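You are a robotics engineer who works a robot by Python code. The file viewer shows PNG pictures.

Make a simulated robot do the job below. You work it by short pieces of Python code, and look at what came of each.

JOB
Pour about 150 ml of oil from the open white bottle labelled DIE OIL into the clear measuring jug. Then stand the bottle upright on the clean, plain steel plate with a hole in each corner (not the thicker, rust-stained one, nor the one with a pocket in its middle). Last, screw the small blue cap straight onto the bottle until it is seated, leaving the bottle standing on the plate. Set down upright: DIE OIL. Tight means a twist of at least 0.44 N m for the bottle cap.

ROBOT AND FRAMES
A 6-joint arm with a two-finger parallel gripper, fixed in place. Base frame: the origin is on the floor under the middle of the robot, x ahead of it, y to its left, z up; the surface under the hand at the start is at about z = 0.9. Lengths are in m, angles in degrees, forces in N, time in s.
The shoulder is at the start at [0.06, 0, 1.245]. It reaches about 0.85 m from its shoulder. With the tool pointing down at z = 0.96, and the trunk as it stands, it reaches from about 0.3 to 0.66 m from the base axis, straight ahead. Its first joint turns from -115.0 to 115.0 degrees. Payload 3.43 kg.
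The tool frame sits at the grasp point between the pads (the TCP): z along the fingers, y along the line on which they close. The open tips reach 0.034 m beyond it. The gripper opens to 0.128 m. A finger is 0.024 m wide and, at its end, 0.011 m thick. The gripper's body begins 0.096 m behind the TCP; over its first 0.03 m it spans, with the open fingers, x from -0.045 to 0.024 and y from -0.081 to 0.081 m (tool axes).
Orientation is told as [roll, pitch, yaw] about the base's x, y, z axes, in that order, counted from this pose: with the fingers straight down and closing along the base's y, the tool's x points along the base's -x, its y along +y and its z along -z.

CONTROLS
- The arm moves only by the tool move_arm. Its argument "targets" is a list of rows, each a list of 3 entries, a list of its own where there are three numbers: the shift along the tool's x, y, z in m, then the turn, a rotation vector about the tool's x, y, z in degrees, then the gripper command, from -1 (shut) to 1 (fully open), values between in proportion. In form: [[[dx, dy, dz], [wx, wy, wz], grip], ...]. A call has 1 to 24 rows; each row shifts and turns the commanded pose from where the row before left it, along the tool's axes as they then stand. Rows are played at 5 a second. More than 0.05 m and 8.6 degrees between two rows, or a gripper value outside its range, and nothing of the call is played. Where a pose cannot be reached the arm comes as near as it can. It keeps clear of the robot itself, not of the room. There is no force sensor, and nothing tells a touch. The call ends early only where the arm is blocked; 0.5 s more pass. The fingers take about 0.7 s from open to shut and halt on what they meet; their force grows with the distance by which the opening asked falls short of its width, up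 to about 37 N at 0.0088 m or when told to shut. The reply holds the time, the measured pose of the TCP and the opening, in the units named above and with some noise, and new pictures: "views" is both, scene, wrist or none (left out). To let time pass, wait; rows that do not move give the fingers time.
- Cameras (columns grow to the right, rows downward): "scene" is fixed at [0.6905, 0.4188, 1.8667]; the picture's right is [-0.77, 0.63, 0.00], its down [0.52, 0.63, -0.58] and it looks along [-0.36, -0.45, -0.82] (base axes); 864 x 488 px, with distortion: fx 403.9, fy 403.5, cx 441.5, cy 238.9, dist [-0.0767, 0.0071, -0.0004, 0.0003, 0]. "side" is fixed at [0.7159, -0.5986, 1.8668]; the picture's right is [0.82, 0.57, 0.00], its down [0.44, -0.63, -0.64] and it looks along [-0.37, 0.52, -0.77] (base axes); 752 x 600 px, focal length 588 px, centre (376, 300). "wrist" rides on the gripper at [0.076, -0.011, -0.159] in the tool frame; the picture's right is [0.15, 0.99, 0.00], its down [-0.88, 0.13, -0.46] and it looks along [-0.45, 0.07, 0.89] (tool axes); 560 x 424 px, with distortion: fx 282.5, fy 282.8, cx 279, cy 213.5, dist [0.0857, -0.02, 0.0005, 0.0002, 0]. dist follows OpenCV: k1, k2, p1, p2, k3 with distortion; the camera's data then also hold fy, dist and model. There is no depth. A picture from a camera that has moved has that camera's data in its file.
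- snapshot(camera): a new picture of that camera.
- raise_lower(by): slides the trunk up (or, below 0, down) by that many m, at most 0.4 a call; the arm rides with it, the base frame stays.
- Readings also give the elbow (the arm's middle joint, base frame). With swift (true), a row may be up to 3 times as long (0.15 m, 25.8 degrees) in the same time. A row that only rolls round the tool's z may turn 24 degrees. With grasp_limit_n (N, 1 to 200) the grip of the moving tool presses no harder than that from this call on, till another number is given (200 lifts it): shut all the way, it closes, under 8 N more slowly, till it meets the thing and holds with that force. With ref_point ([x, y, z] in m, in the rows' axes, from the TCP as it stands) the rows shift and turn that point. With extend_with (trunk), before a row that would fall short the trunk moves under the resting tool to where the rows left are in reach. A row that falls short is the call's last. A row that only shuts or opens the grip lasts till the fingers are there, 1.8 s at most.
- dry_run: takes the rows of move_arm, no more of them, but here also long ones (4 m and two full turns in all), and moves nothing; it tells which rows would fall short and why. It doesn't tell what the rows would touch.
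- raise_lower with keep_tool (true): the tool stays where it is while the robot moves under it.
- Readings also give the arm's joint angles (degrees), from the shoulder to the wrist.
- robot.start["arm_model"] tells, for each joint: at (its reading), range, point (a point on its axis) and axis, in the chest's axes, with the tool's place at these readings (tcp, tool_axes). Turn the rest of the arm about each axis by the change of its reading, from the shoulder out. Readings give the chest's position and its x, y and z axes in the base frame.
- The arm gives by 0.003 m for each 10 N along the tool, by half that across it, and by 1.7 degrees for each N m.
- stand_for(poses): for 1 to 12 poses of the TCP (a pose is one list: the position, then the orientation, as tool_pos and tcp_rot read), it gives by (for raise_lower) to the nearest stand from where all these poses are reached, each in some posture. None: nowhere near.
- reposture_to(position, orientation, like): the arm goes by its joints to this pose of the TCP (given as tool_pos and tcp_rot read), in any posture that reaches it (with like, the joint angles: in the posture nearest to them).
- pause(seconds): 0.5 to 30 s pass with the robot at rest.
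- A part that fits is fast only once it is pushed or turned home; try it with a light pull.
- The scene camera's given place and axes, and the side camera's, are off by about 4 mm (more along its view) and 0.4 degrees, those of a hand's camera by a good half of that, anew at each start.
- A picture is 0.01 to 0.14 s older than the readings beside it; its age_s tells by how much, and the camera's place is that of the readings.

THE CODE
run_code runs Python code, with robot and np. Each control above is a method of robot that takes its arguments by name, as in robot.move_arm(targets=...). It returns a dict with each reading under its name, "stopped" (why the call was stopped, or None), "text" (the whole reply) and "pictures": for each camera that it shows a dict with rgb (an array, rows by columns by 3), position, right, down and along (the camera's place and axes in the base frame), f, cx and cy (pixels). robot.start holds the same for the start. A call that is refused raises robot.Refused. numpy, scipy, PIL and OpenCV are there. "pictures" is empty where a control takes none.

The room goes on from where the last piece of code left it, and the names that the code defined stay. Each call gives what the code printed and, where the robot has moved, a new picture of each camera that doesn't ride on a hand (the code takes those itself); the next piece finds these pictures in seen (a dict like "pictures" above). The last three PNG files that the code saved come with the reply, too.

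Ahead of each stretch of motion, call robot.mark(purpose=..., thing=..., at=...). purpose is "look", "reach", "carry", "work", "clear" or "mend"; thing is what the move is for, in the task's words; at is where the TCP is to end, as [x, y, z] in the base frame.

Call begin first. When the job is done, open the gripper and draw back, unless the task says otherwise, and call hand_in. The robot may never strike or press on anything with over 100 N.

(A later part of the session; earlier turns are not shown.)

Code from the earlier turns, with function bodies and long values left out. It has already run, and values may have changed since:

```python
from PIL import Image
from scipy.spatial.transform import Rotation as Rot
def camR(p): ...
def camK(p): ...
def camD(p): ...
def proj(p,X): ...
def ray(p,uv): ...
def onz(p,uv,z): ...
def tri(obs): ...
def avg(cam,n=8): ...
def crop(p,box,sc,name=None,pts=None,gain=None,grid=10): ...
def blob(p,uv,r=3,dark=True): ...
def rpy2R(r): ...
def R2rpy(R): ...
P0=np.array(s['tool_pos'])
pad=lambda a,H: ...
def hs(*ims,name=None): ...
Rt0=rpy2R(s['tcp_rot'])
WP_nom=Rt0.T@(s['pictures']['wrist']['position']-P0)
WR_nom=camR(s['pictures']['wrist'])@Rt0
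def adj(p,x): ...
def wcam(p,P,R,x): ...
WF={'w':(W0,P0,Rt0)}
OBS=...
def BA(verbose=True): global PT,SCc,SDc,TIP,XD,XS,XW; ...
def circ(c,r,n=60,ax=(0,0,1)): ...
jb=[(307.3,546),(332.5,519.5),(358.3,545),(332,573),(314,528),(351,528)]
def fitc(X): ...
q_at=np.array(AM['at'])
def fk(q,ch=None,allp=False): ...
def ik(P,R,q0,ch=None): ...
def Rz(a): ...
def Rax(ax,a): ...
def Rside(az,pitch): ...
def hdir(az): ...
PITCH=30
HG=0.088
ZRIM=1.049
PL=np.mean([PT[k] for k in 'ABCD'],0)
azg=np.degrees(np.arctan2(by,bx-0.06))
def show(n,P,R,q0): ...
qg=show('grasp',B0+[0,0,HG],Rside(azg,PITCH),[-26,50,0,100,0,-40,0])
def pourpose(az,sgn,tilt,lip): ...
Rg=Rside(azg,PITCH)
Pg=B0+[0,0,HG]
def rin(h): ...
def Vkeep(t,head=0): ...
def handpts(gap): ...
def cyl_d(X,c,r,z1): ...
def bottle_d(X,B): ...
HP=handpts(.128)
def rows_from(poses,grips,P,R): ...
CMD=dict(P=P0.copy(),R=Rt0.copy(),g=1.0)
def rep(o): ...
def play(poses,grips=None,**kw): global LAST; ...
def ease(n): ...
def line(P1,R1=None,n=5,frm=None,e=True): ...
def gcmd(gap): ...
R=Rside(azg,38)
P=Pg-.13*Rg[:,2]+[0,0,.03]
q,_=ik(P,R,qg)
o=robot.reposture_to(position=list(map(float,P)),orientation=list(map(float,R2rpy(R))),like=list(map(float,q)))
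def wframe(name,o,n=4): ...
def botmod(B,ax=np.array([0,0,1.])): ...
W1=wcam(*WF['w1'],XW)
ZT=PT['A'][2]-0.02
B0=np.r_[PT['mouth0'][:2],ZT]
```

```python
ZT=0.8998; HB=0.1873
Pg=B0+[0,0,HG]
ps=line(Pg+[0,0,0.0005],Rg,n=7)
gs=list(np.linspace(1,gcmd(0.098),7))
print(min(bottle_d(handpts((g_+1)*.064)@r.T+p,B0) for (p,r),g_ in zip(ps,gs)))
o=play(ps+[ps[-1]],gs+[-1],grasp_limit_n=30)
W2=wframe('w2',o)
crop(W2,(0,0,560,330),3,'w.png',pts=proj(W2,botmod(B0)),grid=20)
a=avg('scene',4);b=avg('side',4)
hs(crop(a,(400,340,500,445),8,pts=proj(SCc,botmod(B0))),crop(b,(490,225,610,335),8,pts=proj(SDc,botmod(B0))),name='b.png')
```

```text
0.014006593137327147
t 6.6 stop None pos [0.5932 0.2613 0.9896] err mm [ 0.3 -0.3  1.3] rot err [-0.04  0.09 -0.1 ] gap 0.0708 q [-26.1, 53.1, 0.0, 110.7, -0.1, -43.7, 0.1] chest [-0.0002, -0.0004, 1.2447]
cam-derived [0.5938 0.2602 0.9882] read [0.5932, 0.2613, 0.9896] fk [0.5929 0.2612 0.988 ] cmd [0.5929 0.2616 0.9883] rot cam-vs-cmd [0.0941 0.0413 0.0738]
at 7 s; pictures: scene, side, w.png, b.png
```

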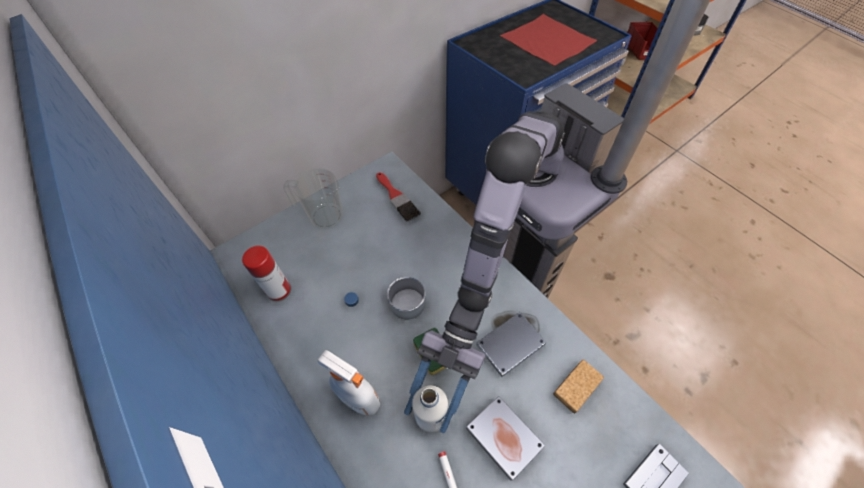

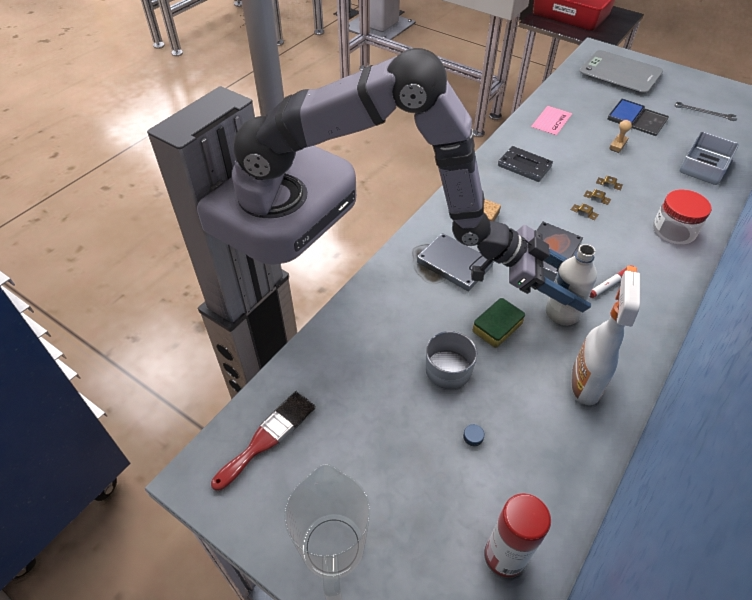

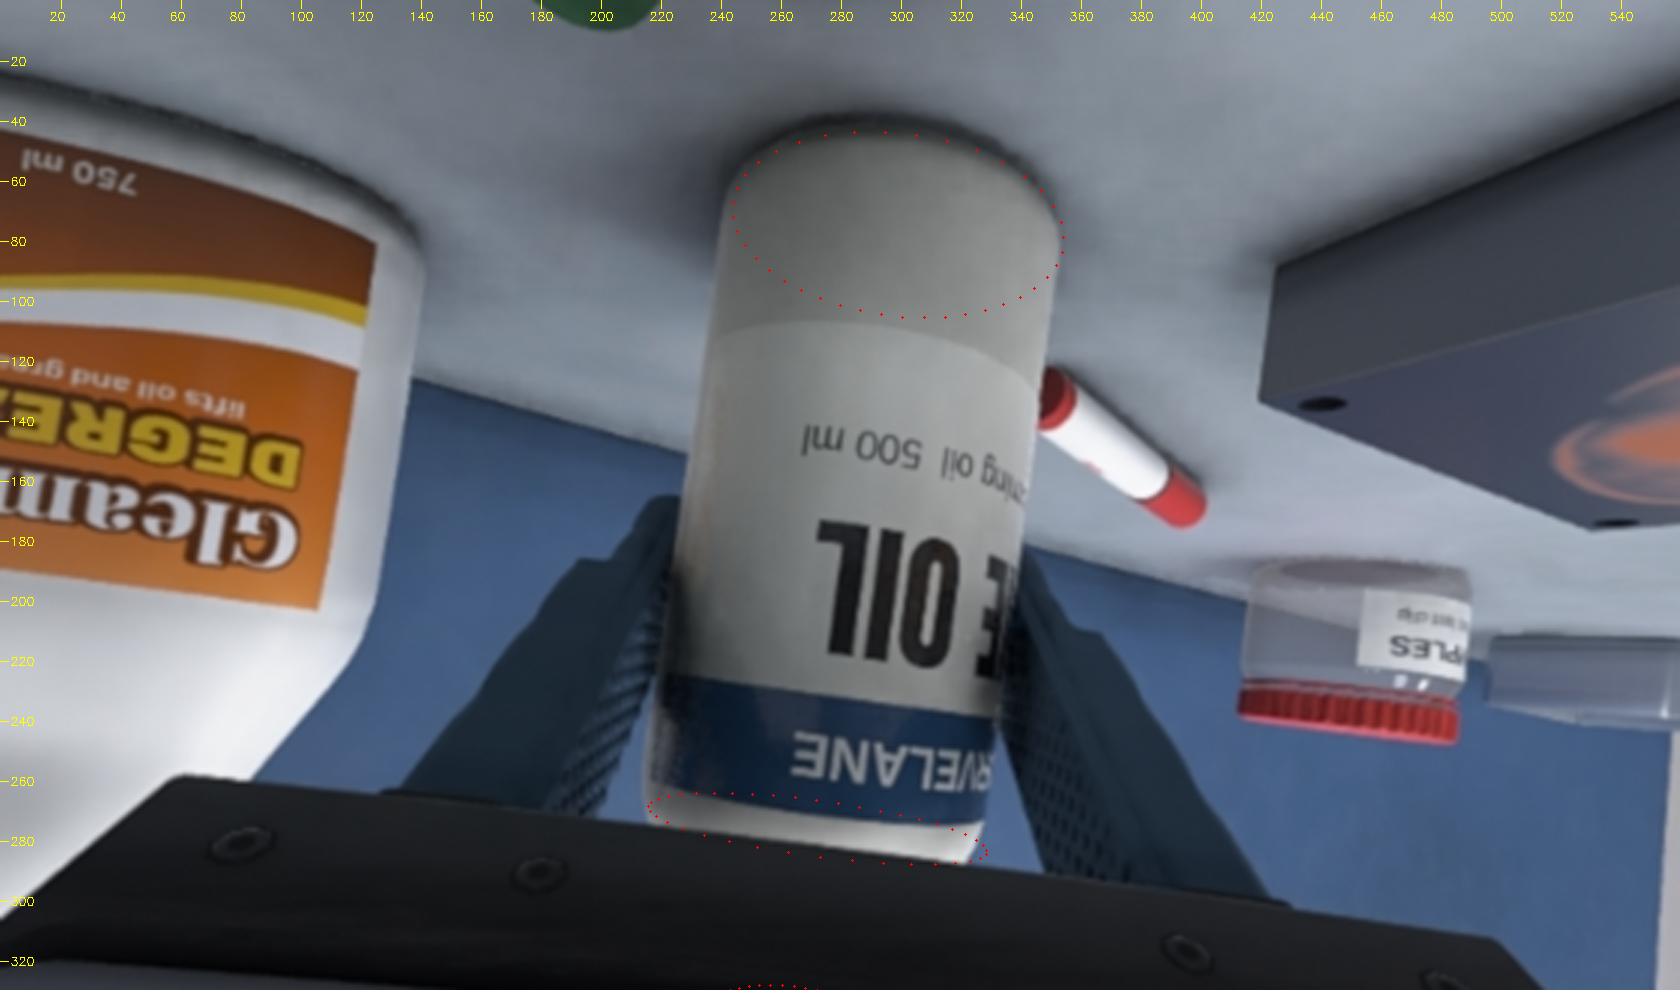

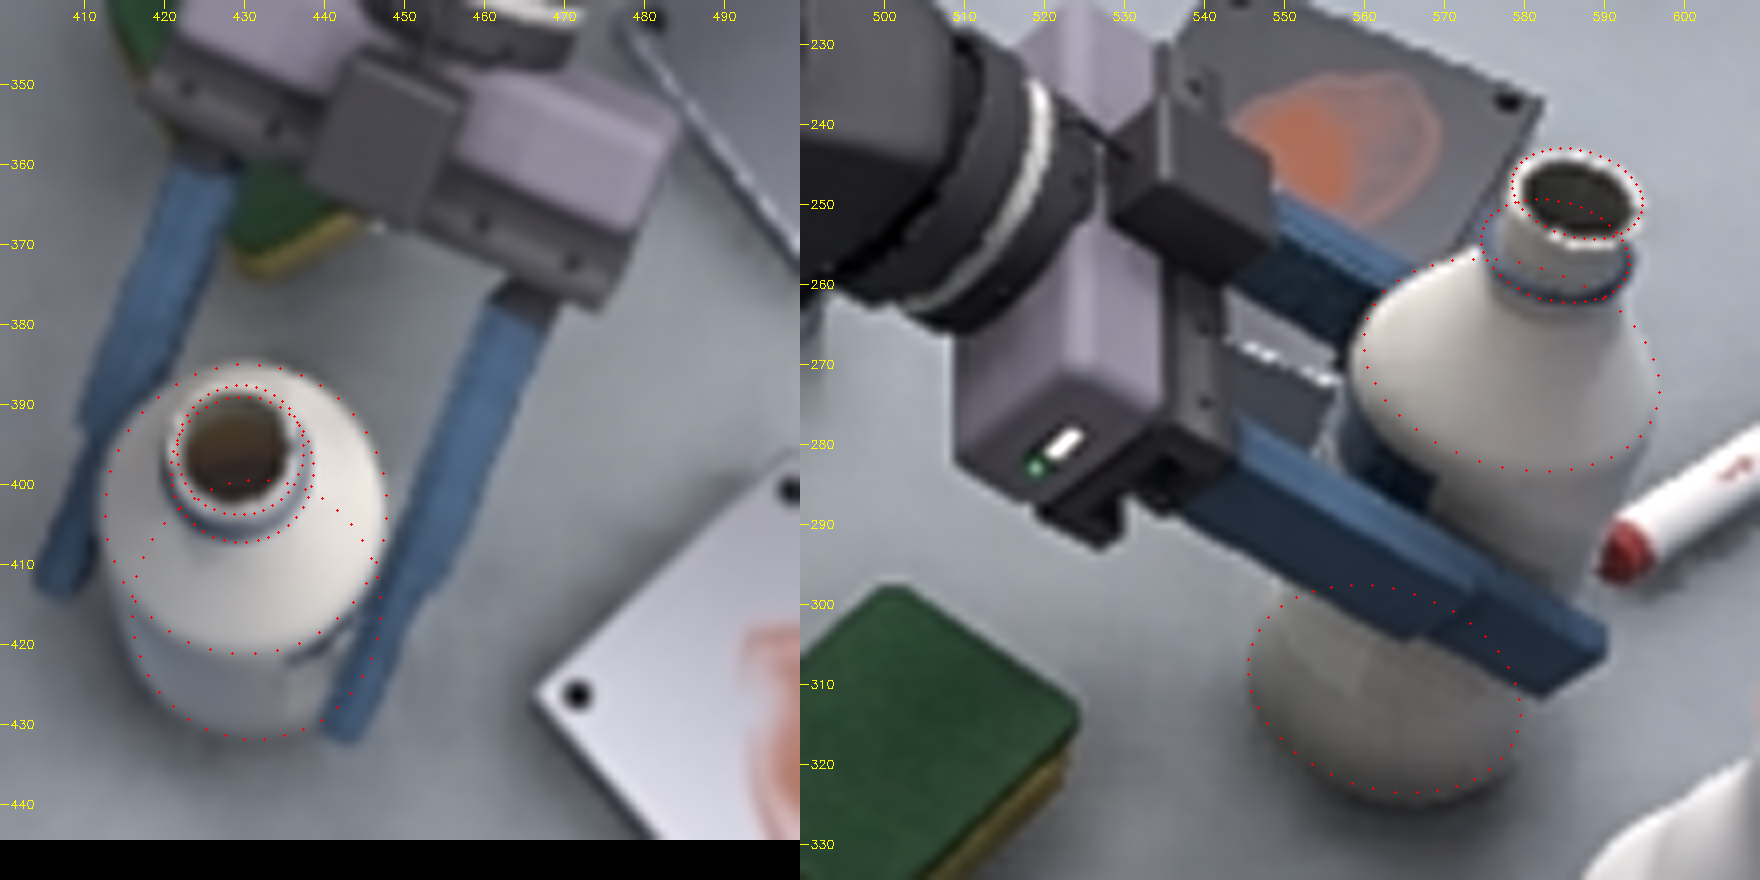

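```python
from scipy.interpolate import CubicSpline, PchipInterpolator
print('wall foot',onz(SCc,(445,188),0),'cabinet top',onz(SCc,(447,41),0.85))
JUG=PT['jugb'][:2].copy()
def spl(K,n,wrot=0.004,ramp=0.25):
    K=np.array(K,float); wt=np.r_[1,1,1,[wrot]*(K.shape[1]-3)]
    d=np.r_[0,np.cumsum(np.linalg.norm(np.diff(K,axis=0)*wt,axis=1))]
    cs=CubicSpline(d,K,bc_type='natural'); u=np.linspace(0,d[-1],600); X=cs(u)
    a=np.r_[0,np.cumsum(np.linalg.norm(np.diff(X,axis=0)*wt,axis=1))]
    t=(np.arange(n)+.5)/n; v=np.minimum(1,np.minimum(t,1-t)/ramp+0.12); sfr=np.cumsum(v)/v.sum()
    return cs(np.interp(sfr*a[-1],a,u))
OBST={'spray':((.70,.10),.035,1.17),'spray2':((.69,.16),.035,1.17),'tin':((.468,.001),.048,.96),'jug':(JUG,.06,1.052),'spout':(JUG+.055*hdir(125)[:2],.018,1.052),'handle':(JUG+.08*hdir(-55)[:2],.02,1.045),'can':((.717,-.245),.035,1.065),'sponge':((.49,.145),.055,.932),'rust':((.50,.398),.085,.931),'plate':(PL[:2],.085,.921),'brush':((.28,-.32),.11,.92),'cap':(PT['cap'][:2],.018,.917)}
UPT=Rg.T@np.array([0,0,1.])   # bottle axis in tool frame
def rout(h): return np.interp(h,[0,.006,.127,.16,.167,.168,.171,.172,HB],[.031,.036,.036,.0155,.015,.0175,.0175,.015,.015])
BP=np.vstack([circ(UPT*(h-HG),rout(h),24,UPT) for h in np.linspace(0,HB,40)])
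def check(poses,q0,pts,skip=(),verbose=True):
    q=np.array(q0,float); best={}; Pp,Rp=CMD['P'],CMD['R']; mx=[0,0]; Q=[]
    for p,r in poses:
        q,e=ik(p,r,q); Q.append(q)
        if e>1: print('IK fail',p,e,q)
        X=pts@r.T+p
        for k,(c,rr,z1) in OBST.items():
            if k not in skip: best[k]=min(best.get(k,9),cyl_d(X,c,rr,z1))
        best['table']=min(best.get('table',9),X[:,2].min()-ZT)
        mx=[max(mx[0],np.linalg.norm(p-Pp)),max(mx[1],np.degrees(Rot.from_matrix(Rp.T@r).magnitude()))];Pp,Rp=p,r
    Q=np.array(Q)
    print({k:round(v,3) for k,v in best.items() if v<.08},'max step',np.round(mx,3),'max dq',np.abs(np.diff(Q,axis=0)).max(0).round(1))
    if verbose: print('qmin',Q.min(0).round(),'qmax',Q.max(0).round(),'end',Q[-1].round())
    return Q
K=[[*CMD['P'],azg],[.587,.255,1.025,25.5],[.56,.19,1.075,19],[.545,.0,1.085,4],[.47,-.19,1.07,-5],[.375,-.32,1.05,-11],[.36,-.42,1.035,-15],[.405,-.505,1.025,-18]]
X=spl(K,30,ramp=.2); carry=[(x[:3],Rside(x[3],PITCH)) for x in X]
Q=check(carry,LAST['joint angles'],np.vstack([handpts(.071),BP]))
for (p,r),q in list(zip(carry,Q))[::2]: print(p.round(3),q.round(),fk(q,allp=True)[2][5].round(2))
X=spl(K,24,ramp=.17); carry=[(x[:3],Rside(x[3],PITCH)) for x in X]
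Q=check(carry,LAST['joint angles'],np.vstack([handpts(.071),BP]))
```

```text
wall foot [-0.3845 -0.875   0.    ] cabinet top [-0.501 -1.012  0.85 ]
{'spray': np.float64(0.066), 'spray2': np.float64(0.039), 'tin': np.float64(0.034), 'jug': np.float64(0.011), 'spout': np.float64(0.019), 'handle': np.float64(0.061), 'sponge': np.float64(0.044), 'rust': np.float64(0.044), 'plate': np.float64(0.055), 'brush': np.float64(0.027), 'cap': np.float64(0.074), 'table': np.float64(0.008)} max step [0.036 3.005] max dq [7.  4.6 0.  7.3 5.9 1.6 4.6]
qmin [-26.  26.   0.  92. -78. -55.  -1.] qmax [ 76.  55.   0. 142.   4. -41.  38.] end [ 72.  55.   0.  92. -78. -46.  38.]
[0.592 0.261 0.996] [-26.  52.   0. 112.   0. -43.  -0.] [0.4  0.17 1.12]
[0.587 0.254 1.027] [-26.  46.   0. 116.   1. -41.  -0.] [0.39 0.16 1.15]
[0.57  0.219 1.063] [-24.  36.   0. 124.   3. -41.  -1.] [0.37 0.14 1.19]
[0.553 0.157 1.084] [-19.  29.   0. 133.   4. -42.  -1.] [0.34 0.1  1.21]
[0.549 0.089 1.09 ] [-11.  26.   0. 138.   0. -44.  -0.] [0.33 0.05 1.22]
[0.547 0.02  1.086] [ -0.  26.   0. 140.  -6. -46.   2.] [0.33 0.   1.21]
[ 0.536 -0.049  1.082] [ 12.  26.   0. 141. -15. -48.   4.] [ 0.32 -0.05  1.21]
[ 0.513 -0.115  1.077] [ 25.  27.   0. 142. -26. -50.   6.] [ 0.3  -0.11  1.2 ]
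[ 0.479 -0.177  1.071] [ 38.  28.   0. 142. -38. -52.   7.] [ 0.26 -0.16  1.2 ]
[ 0.436 -0.233  1.064] [ 52.  30.   0. 141. -49. -54.   8.] [ 0.22 -0.21  1.19]
[ 0.393 -0.289  1.055] [ 65.  33.   0. 137. -61. -55.  10.] [ 0.18 -0.25  1.18]
[ 0.363 -0.352  1.045] [ 73.  38.   0. 128. -69. -54.  15.] [ 0.15 -0.31  1.17]
[ 0.36  -0.422  1.035] [ 76.  45.   0. 114. -74. -52.  24.] [ 0.15 -0.37  1.16]
[ 0.383 -0.472  1.029] [ 74.  51.   0. 101. -76. -49.  32.] [ 0.17 -0.41  1.15]
[ 0.401 -0.499  1.026] [ 73.  54.   0.  94. -78. -47.  37.] [ 0.19 -0.43  1.15]
{'spray': np.float64(0.067), 'spray2': np.float64(0.04), 'tin': np.float64(0.035), 'jug': np.float64(0.012), 'spout': np.float64(0.021), 'handle': np.float64(0.061), 'sponge': np.float64(0.048), 'rust': np.float64(0.044), 'plate': np.float64(0.059), 'brush': np.float64(0.028), 'cap': np.float64(0.074), 'table': np.float64(0.011)} max step [0.043 3.623] max dq [8.4 6.1 0.  9.3 7.2 2.1 5.9]
qmin [-26.  26.   0.  92. -78. -55.  -1.] qmax [ 76.  55.   0. 142.   4. -41.  38.] end [ 72.  55.   0.  92. -78. -46.  38.]
at 7 s; pictures: none, as the robot has not moved
```

```python
K=[[*CMD['P'],azg],[.587,.255,1.025,25.5],[.555,.19,1.075,19],[.545,.0,1.085,4],[.465,-.19,1.075,-5],[.36,-.315,1.055,-11],[.34,-.42,1.04,-15],[.395,-.51,1.028,-18]]
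X=spl(K,24,ramp=.19); carry=[(x[:3],Rside(x[3],PITCH)) for x in X]
Q=check(carry,LAST['joint angles'],np.vstack([handpts(.071),BP]))
d=robot.dry_run(targets=rows_from(carry,[-1]*24,CMD['P'],CMD['R'])); print(d['text'])
```

```text
{'spray': np.float64(0.073), 'spray2': np.float64(0.042), 'tin': np.float64(0.035), 'jug': np.float64(0.026), 'spout': np.float64(0.026), 'handle': np.float64(0.072), 'sponge': np.float64(0.048), 'rust': np.float64(0.044), 'plate': np.float64(0.059), 'brush': np.float64(0.031), 'cap': np.float64(0.077), 'table': np.float64(0.011)} max step [0.045 3.788] max dq [9.1 6.1 0.  9.3 7.6 2.1 5.8]
qmin [-26.  26.   0.  91. -80. -55.  -2.] qmax [ 79.  55.   0. 143.   5. -41.  39.] end [ 74.  55.   0.  91. -80. -47.  39.]
every row is in reach
at 7 s; pictures: scene, side
```

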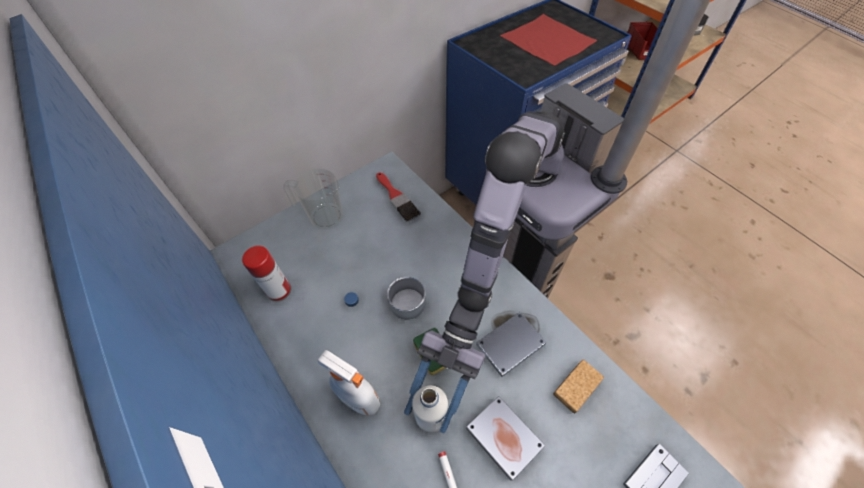

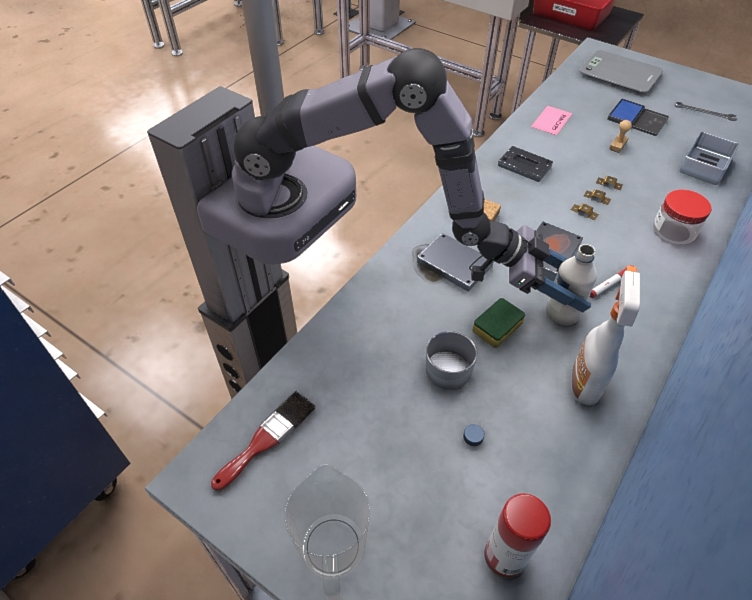

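```python
robot.mark(purpose='carry',thing='DIE OIL bottle to the measuring jug',at=list(map(float,carry[-1][0])))
o=play(carry,-1)
W3=wframe('w3',o,6)
jm=np.vstack([circ((*JUG,ZRIM),.058),circ((*JUG,ZT),.047)])
im=crop(W3,(0,0,560,330),3,pts=proj(W3,np.vstack([jm,botmod(CMD['P']-[0,0,HG])])),grid=20); Image.fromarray(im).save('w.png')
```

```text
t 11.9 stop None pos [ 0.3947 -0.5096  1.0278] err mm [-0.3  0.4 -0.2] rot err [ 0.1  -0.03  0.37] gap 0.0708 q [74.0, 55.1, 0.0, 91.1, -80.4, -46.9, 39.4] chest [0.0001, -0.0008, 1.2447]
cam-derived [ 0.3931 -0.5121  1.0284] read [0.3947, -0.5096, 1.0278] fk [ 0.3943 -0.5105  1.0281] cmd [ 0.395 -0.51   1.028] rot cam-vs-cmd [ 0.1415 -0.118   0.3233]
at 12 s; pictures: scene, side, w.png
```

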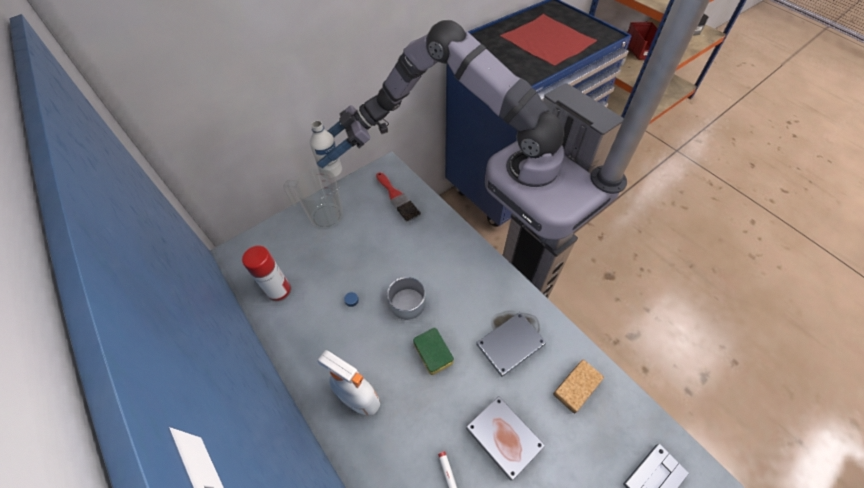

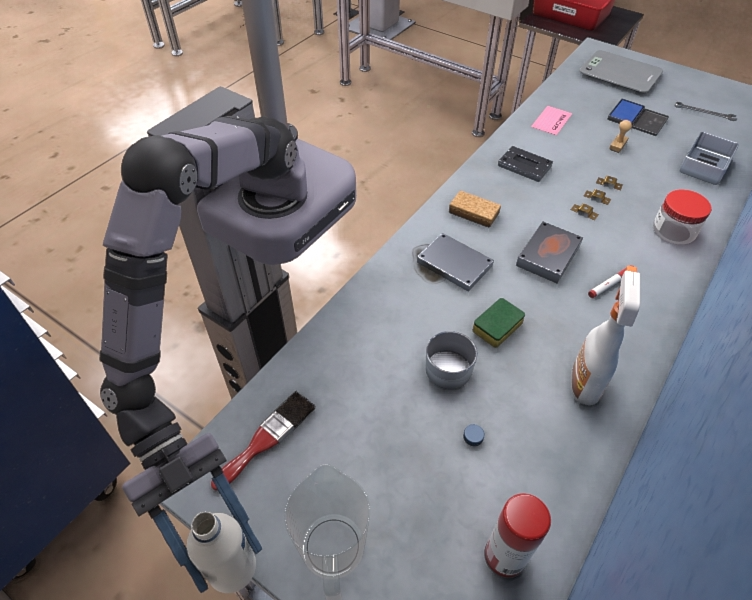

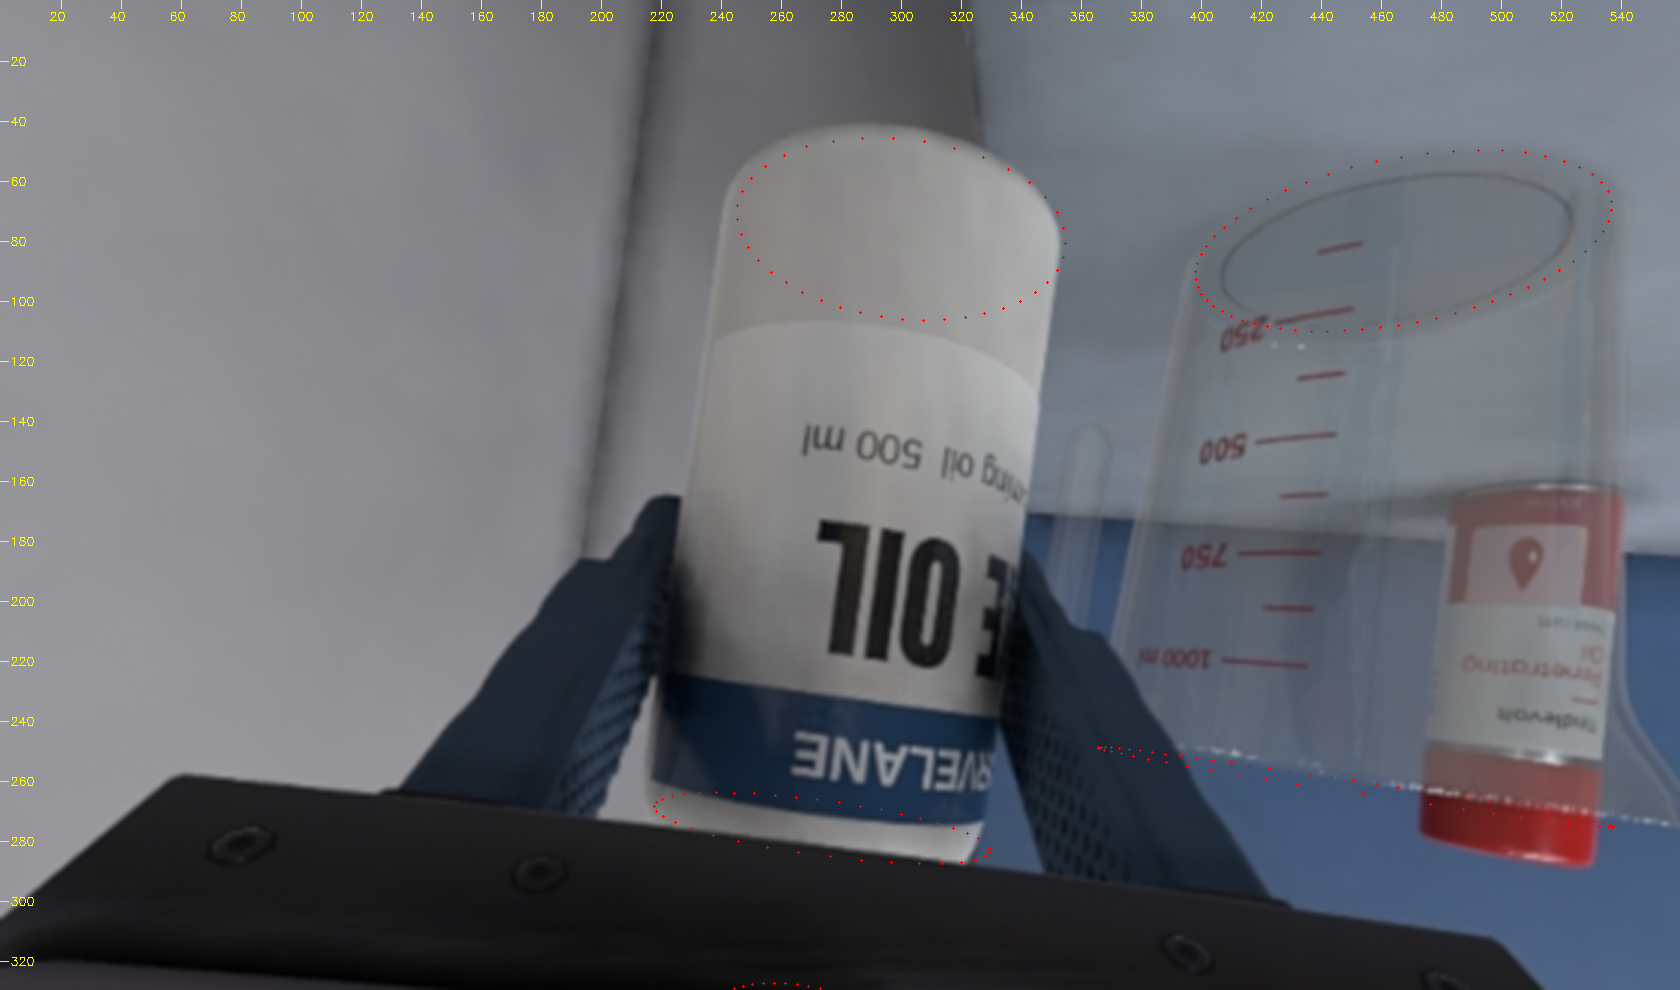

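```python
crop(W3,(360,30,560,290),5,'w.png',gain=2.5)
S3=avg('scene',8);D3=avg('side',8)
hs(crop(S3,(275,150,355,235),10,gain=2.5),crop(D3,(270,450,390,600),6,gain=2.5),name='j.png')
def hitcone(p,uv,c,rf,far=False):
    d=ray(p,uv);o=p['position']; ts=np.linspace(0.05,2,40000); X=o+ts[:,None]*d
    f=np.hypot(X[:,0]-c[0],X[:,1]-c[1])-rf(X[:,2]); i=np.where(f<0)[0]
    return X[i[-1] if far else i[0]] if len(i) else None
rf=lambda z:0.0475+(z-ZT)/(ZRIM-ZT)*0.0105
marks={125:(446.3,82.3),250:(442,104.3),375:(439.8,125),500:(437,145.2),625:(434,164.7),750:(431.5,184),875:(429.3,202.5),1000:(427,221)}
Z=[]
for v,uv in marks.items():
    X=hitcone(W3,uv,JUG,rf); Z.append(X[2]); print(v,X,np.degrees(np.arctan2(*(X[:2]-JUG)[::-1])).round(1),proj(SCc,X).round(1),proj(SDc,X).round(1))
Z=np.array(Z); print('dz',np.diff(Z),'r from dz',np.sqrt(125e-6/np.diff(Z)/np.pi))
```

```text
125 [ 0.4439 -0.4132  0.9204] -155.1 [[333.8 200.3]] [[301.3 536. ]]
250 [ 0.4431 -0.4143  0.9368] -154.4 [[332.7 196.5]] [[299.5 532.8]]
375 [ 0.4419 -0.4142  0.9524] -155.0 [[332.  192.9]] [[297.9 528.8]]
500 [ 0.4409 -0.4146  0.9674] -155.1 [[331.1 189.3]] [[296.2 525.3]]
625 [ 0.4401 -0.4152  0.9817] -154.9 [[330.2 185.9]] [[294.6 521.9]]
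750 [ 0.4391 -0.4156  0.9958] -155.0 [[329.3 182.4]] [[292.9 518.4]]
875 [ 0.4382 -0.4159  1.0091] -155.1 [[328.5 179. ]] [[291.3 514.9]]
1000 [ 0.4374 -0.4162  1.0223] -155.1 [[327.7 175.7]] [[289.7 511.5]]
dz [0.0164 0.0156 0.015  0.0143 0.0141 0.0133 0.0132] r from dz [0.0493 0.0506 0.0515 0.0527 0.0532 0.0546 0.055 ]
at 12 s; pictures: w.png, j.png
```

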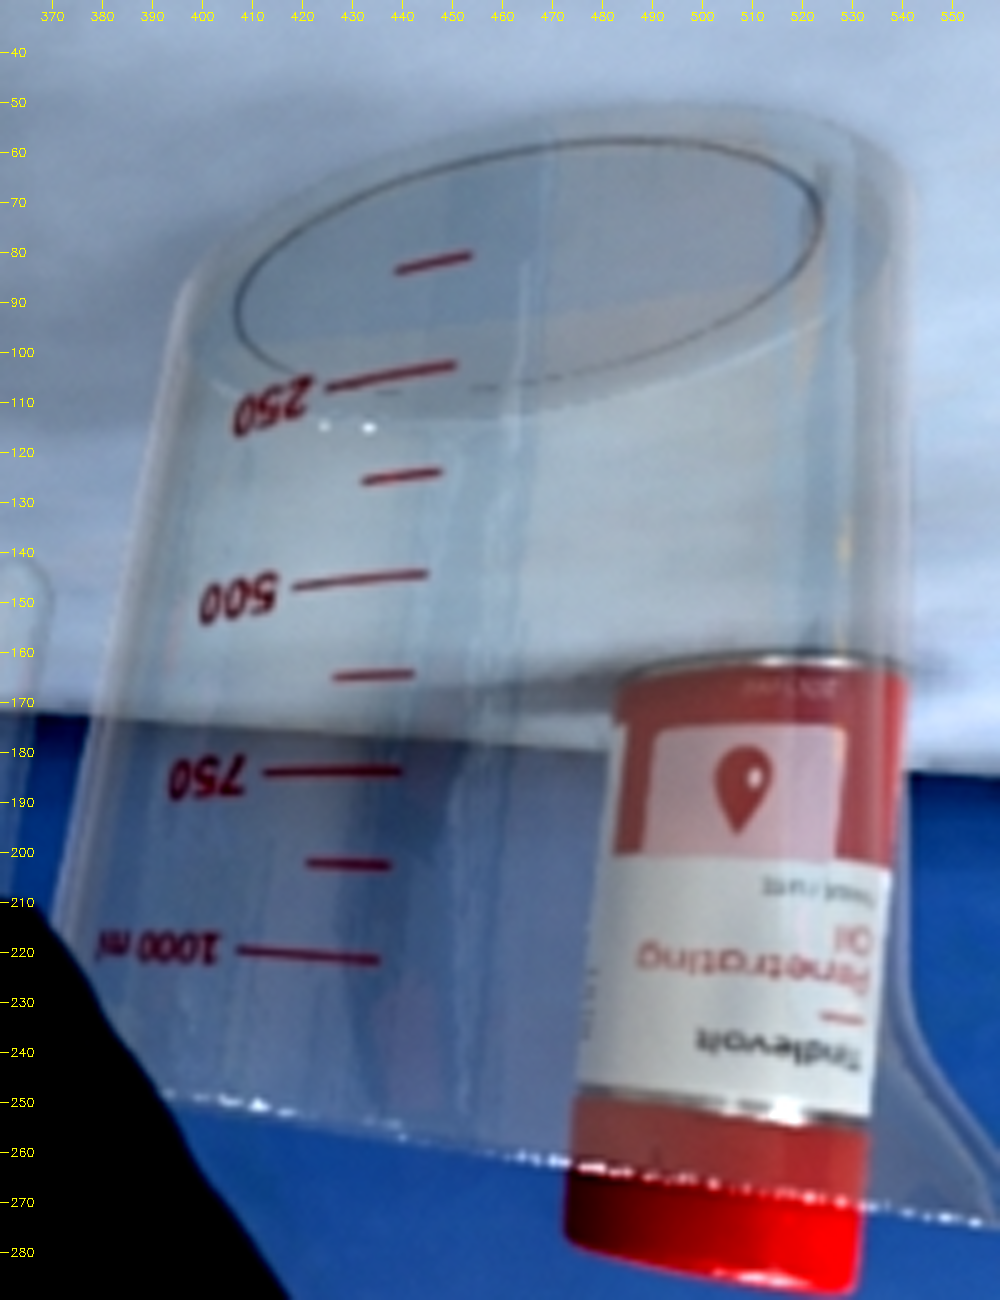

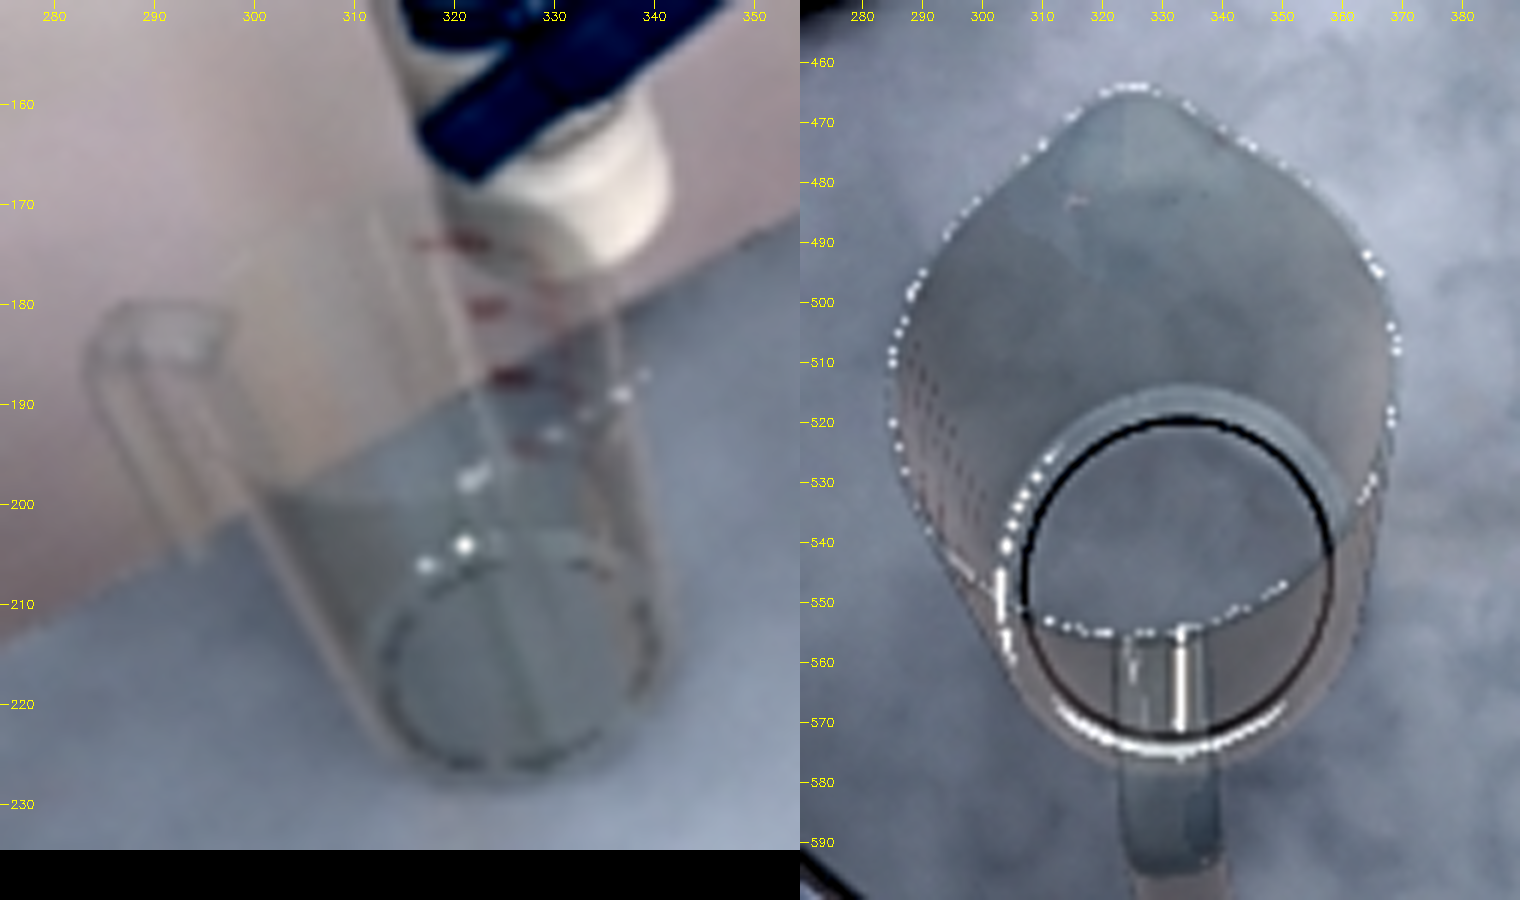

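```python
ring=[(406.7,91),(410,81),(420,73),(440,64.5),(460,59.7),(485,57.6),(505,59.5),(518,64.5),(523.7,72),(519,84),(500,95.7),(475,104),(455,107.3),(415,104)]
for z in (ZT,ZT+.001): print('ring wrist',fitc(onz(W3,ring,z)),'side',fitc(onz(SDc,jb,z)))
AZP=-18; SIDE=np.cross([0,0,1],hdir(AZP)); JC=np.r_[JUG,0]
def pourpose(t,back,z):
    Q=Rax(np.cross([0,0,1],SIDE),t); lip=JC-SIDE*back+[0,0,z]
    return lip-Q@(SIDE*0.014+np.array([0,0,HB-HG])),Q@Rside(AZP,PITCH)
JP_=np.vstack([circ((*JUG,z),rf(z)+.001,90) for z in np.linspace(ZT,ZRIM+.001,25)]+[circ((*(JUG+.058*hdir(125)[:2]),ZRIM),.014,20)]+[circ((*(JUG+r*hdir(-55)[:2]),z),.012,10) for r in(.07,.09) for z in np.linspace(.94,1.04,10)])
from scipy.spatial import cKDTree
JT=cKDTree(JP_)
def dense_hand(gap):
    f=[[sx*.012,sy*(gap/2+d),z] for sx in(-1,0,1) for sy in(-1,1) for d in(0,.016) for z in np.linspace(-.096,.034,27)]
    b=[[x,y,z] for x in(-.045,-.02,0,.024) for y in np.linspace(-.085,.085,25) for z in(-.096,-.11,-.126,-.145,-.165)]
    return np.vstack([f,b]+[circ((0,0,z),.048,24) for z in np.linspace(-.17,-.28,8)])
DH=dense_hand(.071); BPd=np.vstack([circ(UPT*(h-HG),rout(h),48,UPT) for h in np.linspace(0,HB,95)])
def jclear(p,r): return JT.query(BPd@r.T+p)[0].min(),JT.query(DH@r.T+p)[0].min()
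for t in(20,30,40,50,55,60,65,70,75,80,85,90,95):
    out=[]
    for back in(.022,.035,.05,.07):
        z=1.25
        while z>1.06 and jclear(*pourpose(t,back,z))[0]>.012: z-=.002
        out.append((back,round(z+.002,3),round(jclear(*pourpose(t,back,z+.002))[1],3)))
    print(t,[tuple(map(float,o_)) for o_ in out])
```

```text
ring wrist (array([ 0.4903, -0.3927,  0.0408]), np.float64(0.0013244430942642507)) side (array([ 0.4878, -0.3922,  0.0406]), np.float64(0.0009494090563553284))
ring wrist (array([ 0.4883, -0.3932,  0.0405]), np.float64(0.001315088263113523)) side (array([ 0.4881, -0.3925,  0.0406]), np.float64(0.0009484256739319755))
20 [(0.022, 1.24, 0.062), (0.035, 1.216, 0.036), (0.05, 1.176, 0.002), (0.07, 1.12, 0.005)]
30 [(0.022, 1.184, 0.006), (0.035, 1.16, 0.002), (0.05, 1.134, 0.001), (0.07, 1.062, 0.006)]
40 [(0.022, 1.148, 0.002), (0.035, 1.132, 0.002), (0.05, 1.106, 0.003), (0.07, 1.062, 0.009)]
50 [(0.022, 1.126, 0.001), (0.035, 1.116, 0.004), (0.05, 1.076, 0.006), (0.07, 1.062, 0.014)]
55 [(0.022, 1.118, 0.004), (0.035, 1.104, 0.003), (0.05, 1.076, 0.007), (0.07, 1.062, 0.017)]
60 [(0.022, 1.112, 0.002), (0.035, 1.094, 0.004), (0.05, 1.074, 0.01), (0.07, 1.062, 0.021)]
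65 [(0.022, 1.104, 0.004), (0.035, 1.086, 0.007), (0.05, 1.072, 0.013), (0.07, 1.062, 0.024)]
70 [(0.022, 1.096, 0.004), (0.035, 1.08, 0.009), (0.05, 1.07, 0.016), (0.07, 1.062, 0.029)]
75 [(0.022, 1.088, 0.006), (0.035, 1.074, 0.012), (0.05, 1.068, 0.02), (0.07, 1.062, 0.033)]
80 [(0.022, 1.082, 0.008), (0.035, 1.072, 0.014), (0.05, 1.066, 0.023), (0.07, 1.062, 0.038)]
85 [(0.022, 1.078, 0.01), (0.035, 1.068, 0.017), (0.05, 1.064, 0.027), (0.07, 1.062, 0.042)]
90 [(0.022, 1.072, 0.011), (0.035, 1.064, 0.018), (0.05, 1.064, 0.028), (0.07, 1.062, 0.043)]
95 [(0.022, 1.068, 0.012), (0.035, 1.064, 0.019), (0.05, 1.064, 0.029), (0.07, 1.062, 0.044)]
at 12 s; pictures: none, as the robot has not moved
```

```python
HD=hdir(AZP)
rel=CMD['P']-JC; 
TT=[0,20,40,50,60,70,75,80,85,90,100]
fb=PchipInterpolator(TT,[-(rel@SIDE)-.014,.092,.047,.033,.028,.028,.028,.028,.028,.028,.028])
fl=PchipInterpolator(TT,[rel@HD,-.036,-.02,-.014,-.012,-.012,-.012,-.012,-.012,-.012,-.012])
fz=PchipInterpolator(TT,[CMD['P'][2]+HB-HG,1.14,1.138,1.127,1.112,1.098,1.091,1.085,1.080,1.075,1.068])
def pp(t):
    p,r=pourpose(t,float(fb(t)),float(fz(t))); return p+HD*float(fl(t)),r
print(pp(0)[0],CMD['P'])
for t in range(0,101,10): print(t,pp(t)[0].round(3),np.round(jclear(*pp(t)),3))
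ts=np.cumsum([2,4,6,6.5,6.5,6.5,6,5.5,4.5,4,3,3,2.5,2.5,2,2,2,2,1.5,1.2,.8]); print(ts)
tilt=[pp(t) for t in ts]
Q=check(tilt,LAST['joint angles'],np.vstack([handpts(.071),BP]),skip=('jug','spout'))
print(robot.dry_run(targets=rows_from(tilt,[-1]*len(tilt),CMD['P'],CMD['R']))['text'])
```

```text
[ 0.395 -0.51   1.028] [ 0.395 -0.51   1.028]
0 [ 0.395 -0.51   1.028] [0.055 0.034]
10 [ 0.403 -0.514  1.041] [0.051 0.035]
20 [ 0.411 -0.514  1.051] [0.044 0.033]
30 [ 0.422 -0.508  1.061] [0.034 0.025]
40 [ 0.432 -0.502  1.071] [0.027 0.017]
50 [ 0.438 -0.501  1.074] [0.021 0.015]
60 [ 0.439 -0.504  1.074] [0.017 0.014]
70 [ 0.438 -0.509  1.077] [0.019 0.017]
80 [ 0.437 -0.511  1.082] [0.019 0.021]
90 [ 0.438 -0.51   1.089] [0.018 0.024]
100 [ 0.439 -0.506  1.099] [0.019 0.026]
[ 2.   6.  12.  18.5 25.  31.5 37.5 43.  47.5 51.5 54.5 57.5 60.  62.5 64.5 66.5 68.5 70.5 72.  73.2 74. ]
{'handle': np.float64(0.04), 'brush': np.float64(0.08), 'table': np.float64(0.042)} max step [0.011 6.5  ] max dq [ 2.3  1.8  0.   2.8  9.2  2.3 12.3]
qmin [ 58.  47.   0.  92. -78. -64. -72.] qmax [ 73.  54.   0. 109. -12. -41.  36.] end [ 58.  54.   0. 108. -12. -64. -72.]
every row is in reach
at 12 s; pictures: scene, side
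```

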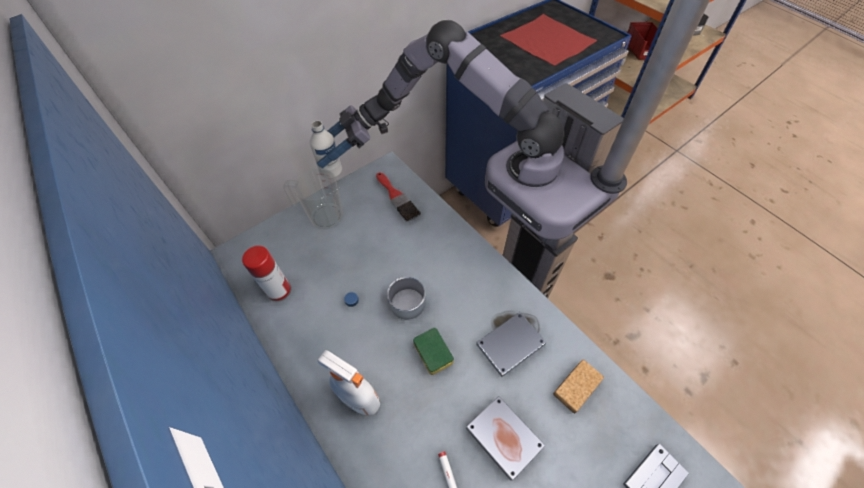

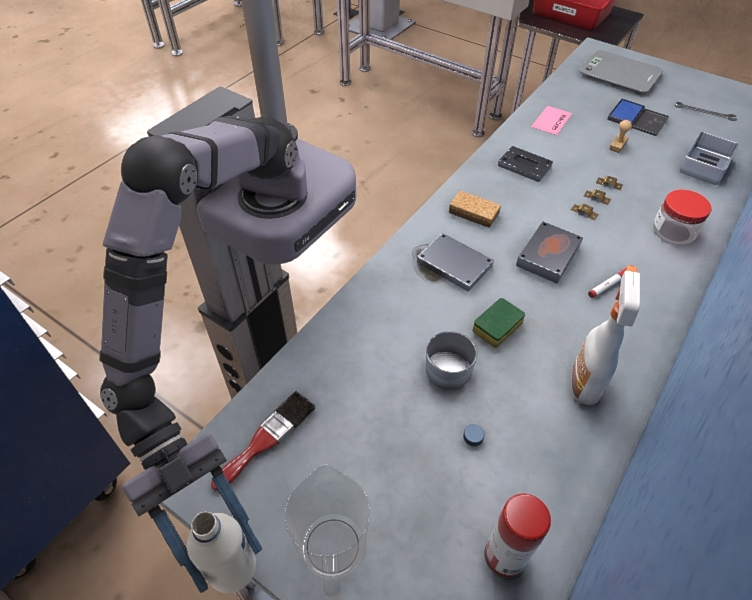

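```python
def zlev(V): return float(np.interp(V,[0,125,250,375],[0.9031,0.9204,0.9368,0.9524]))
def rlev(z): return 0.0470+(z-0.9031)*0.075
def jugview(n=3,Vs=(150,),wrist=True):
    global JS,JD,JW
    JS=avg('scene',n);JD=avg('side',n)
    m=np.vstack([circ((*JUG,zlev(V)),rlev(zlev(V)),40) for V in Vs])
    hs(crop(JS,(280,140,360,235),10,pts=proj(SCc,m)),crop(JD,(260,450,390,600),7,pts=proj(SDc,m)),name='j.png')
    if wrist:
        JW=robot.snapshot(camera='wrist')['pictures']['wrist']; crop(JW,(0,0,560,424),2,'w.png',grid=20)
robot.mark(purpose='work',thing='pour about 150 ml of oil into the measuring jug',at=list(map(float,pp(82)[0])))
o=play(tilt,-1,views='both'); TILT=74
jugview()
```

```text
t 16.3 stop None pos [ 0.4367 -0.5104  1.0777] err mm [-0.8 -0.4 -0.7] rot err [0.1  0.24 0.05] gap 0.0708 q [57.6, 54.2, 0.0, 107.8, -11.7, -64.3, -72.4] chest [0.0002, -0.0009, 1.2447]
at 17 s; pictures: scene, side, j.png, w.png
```

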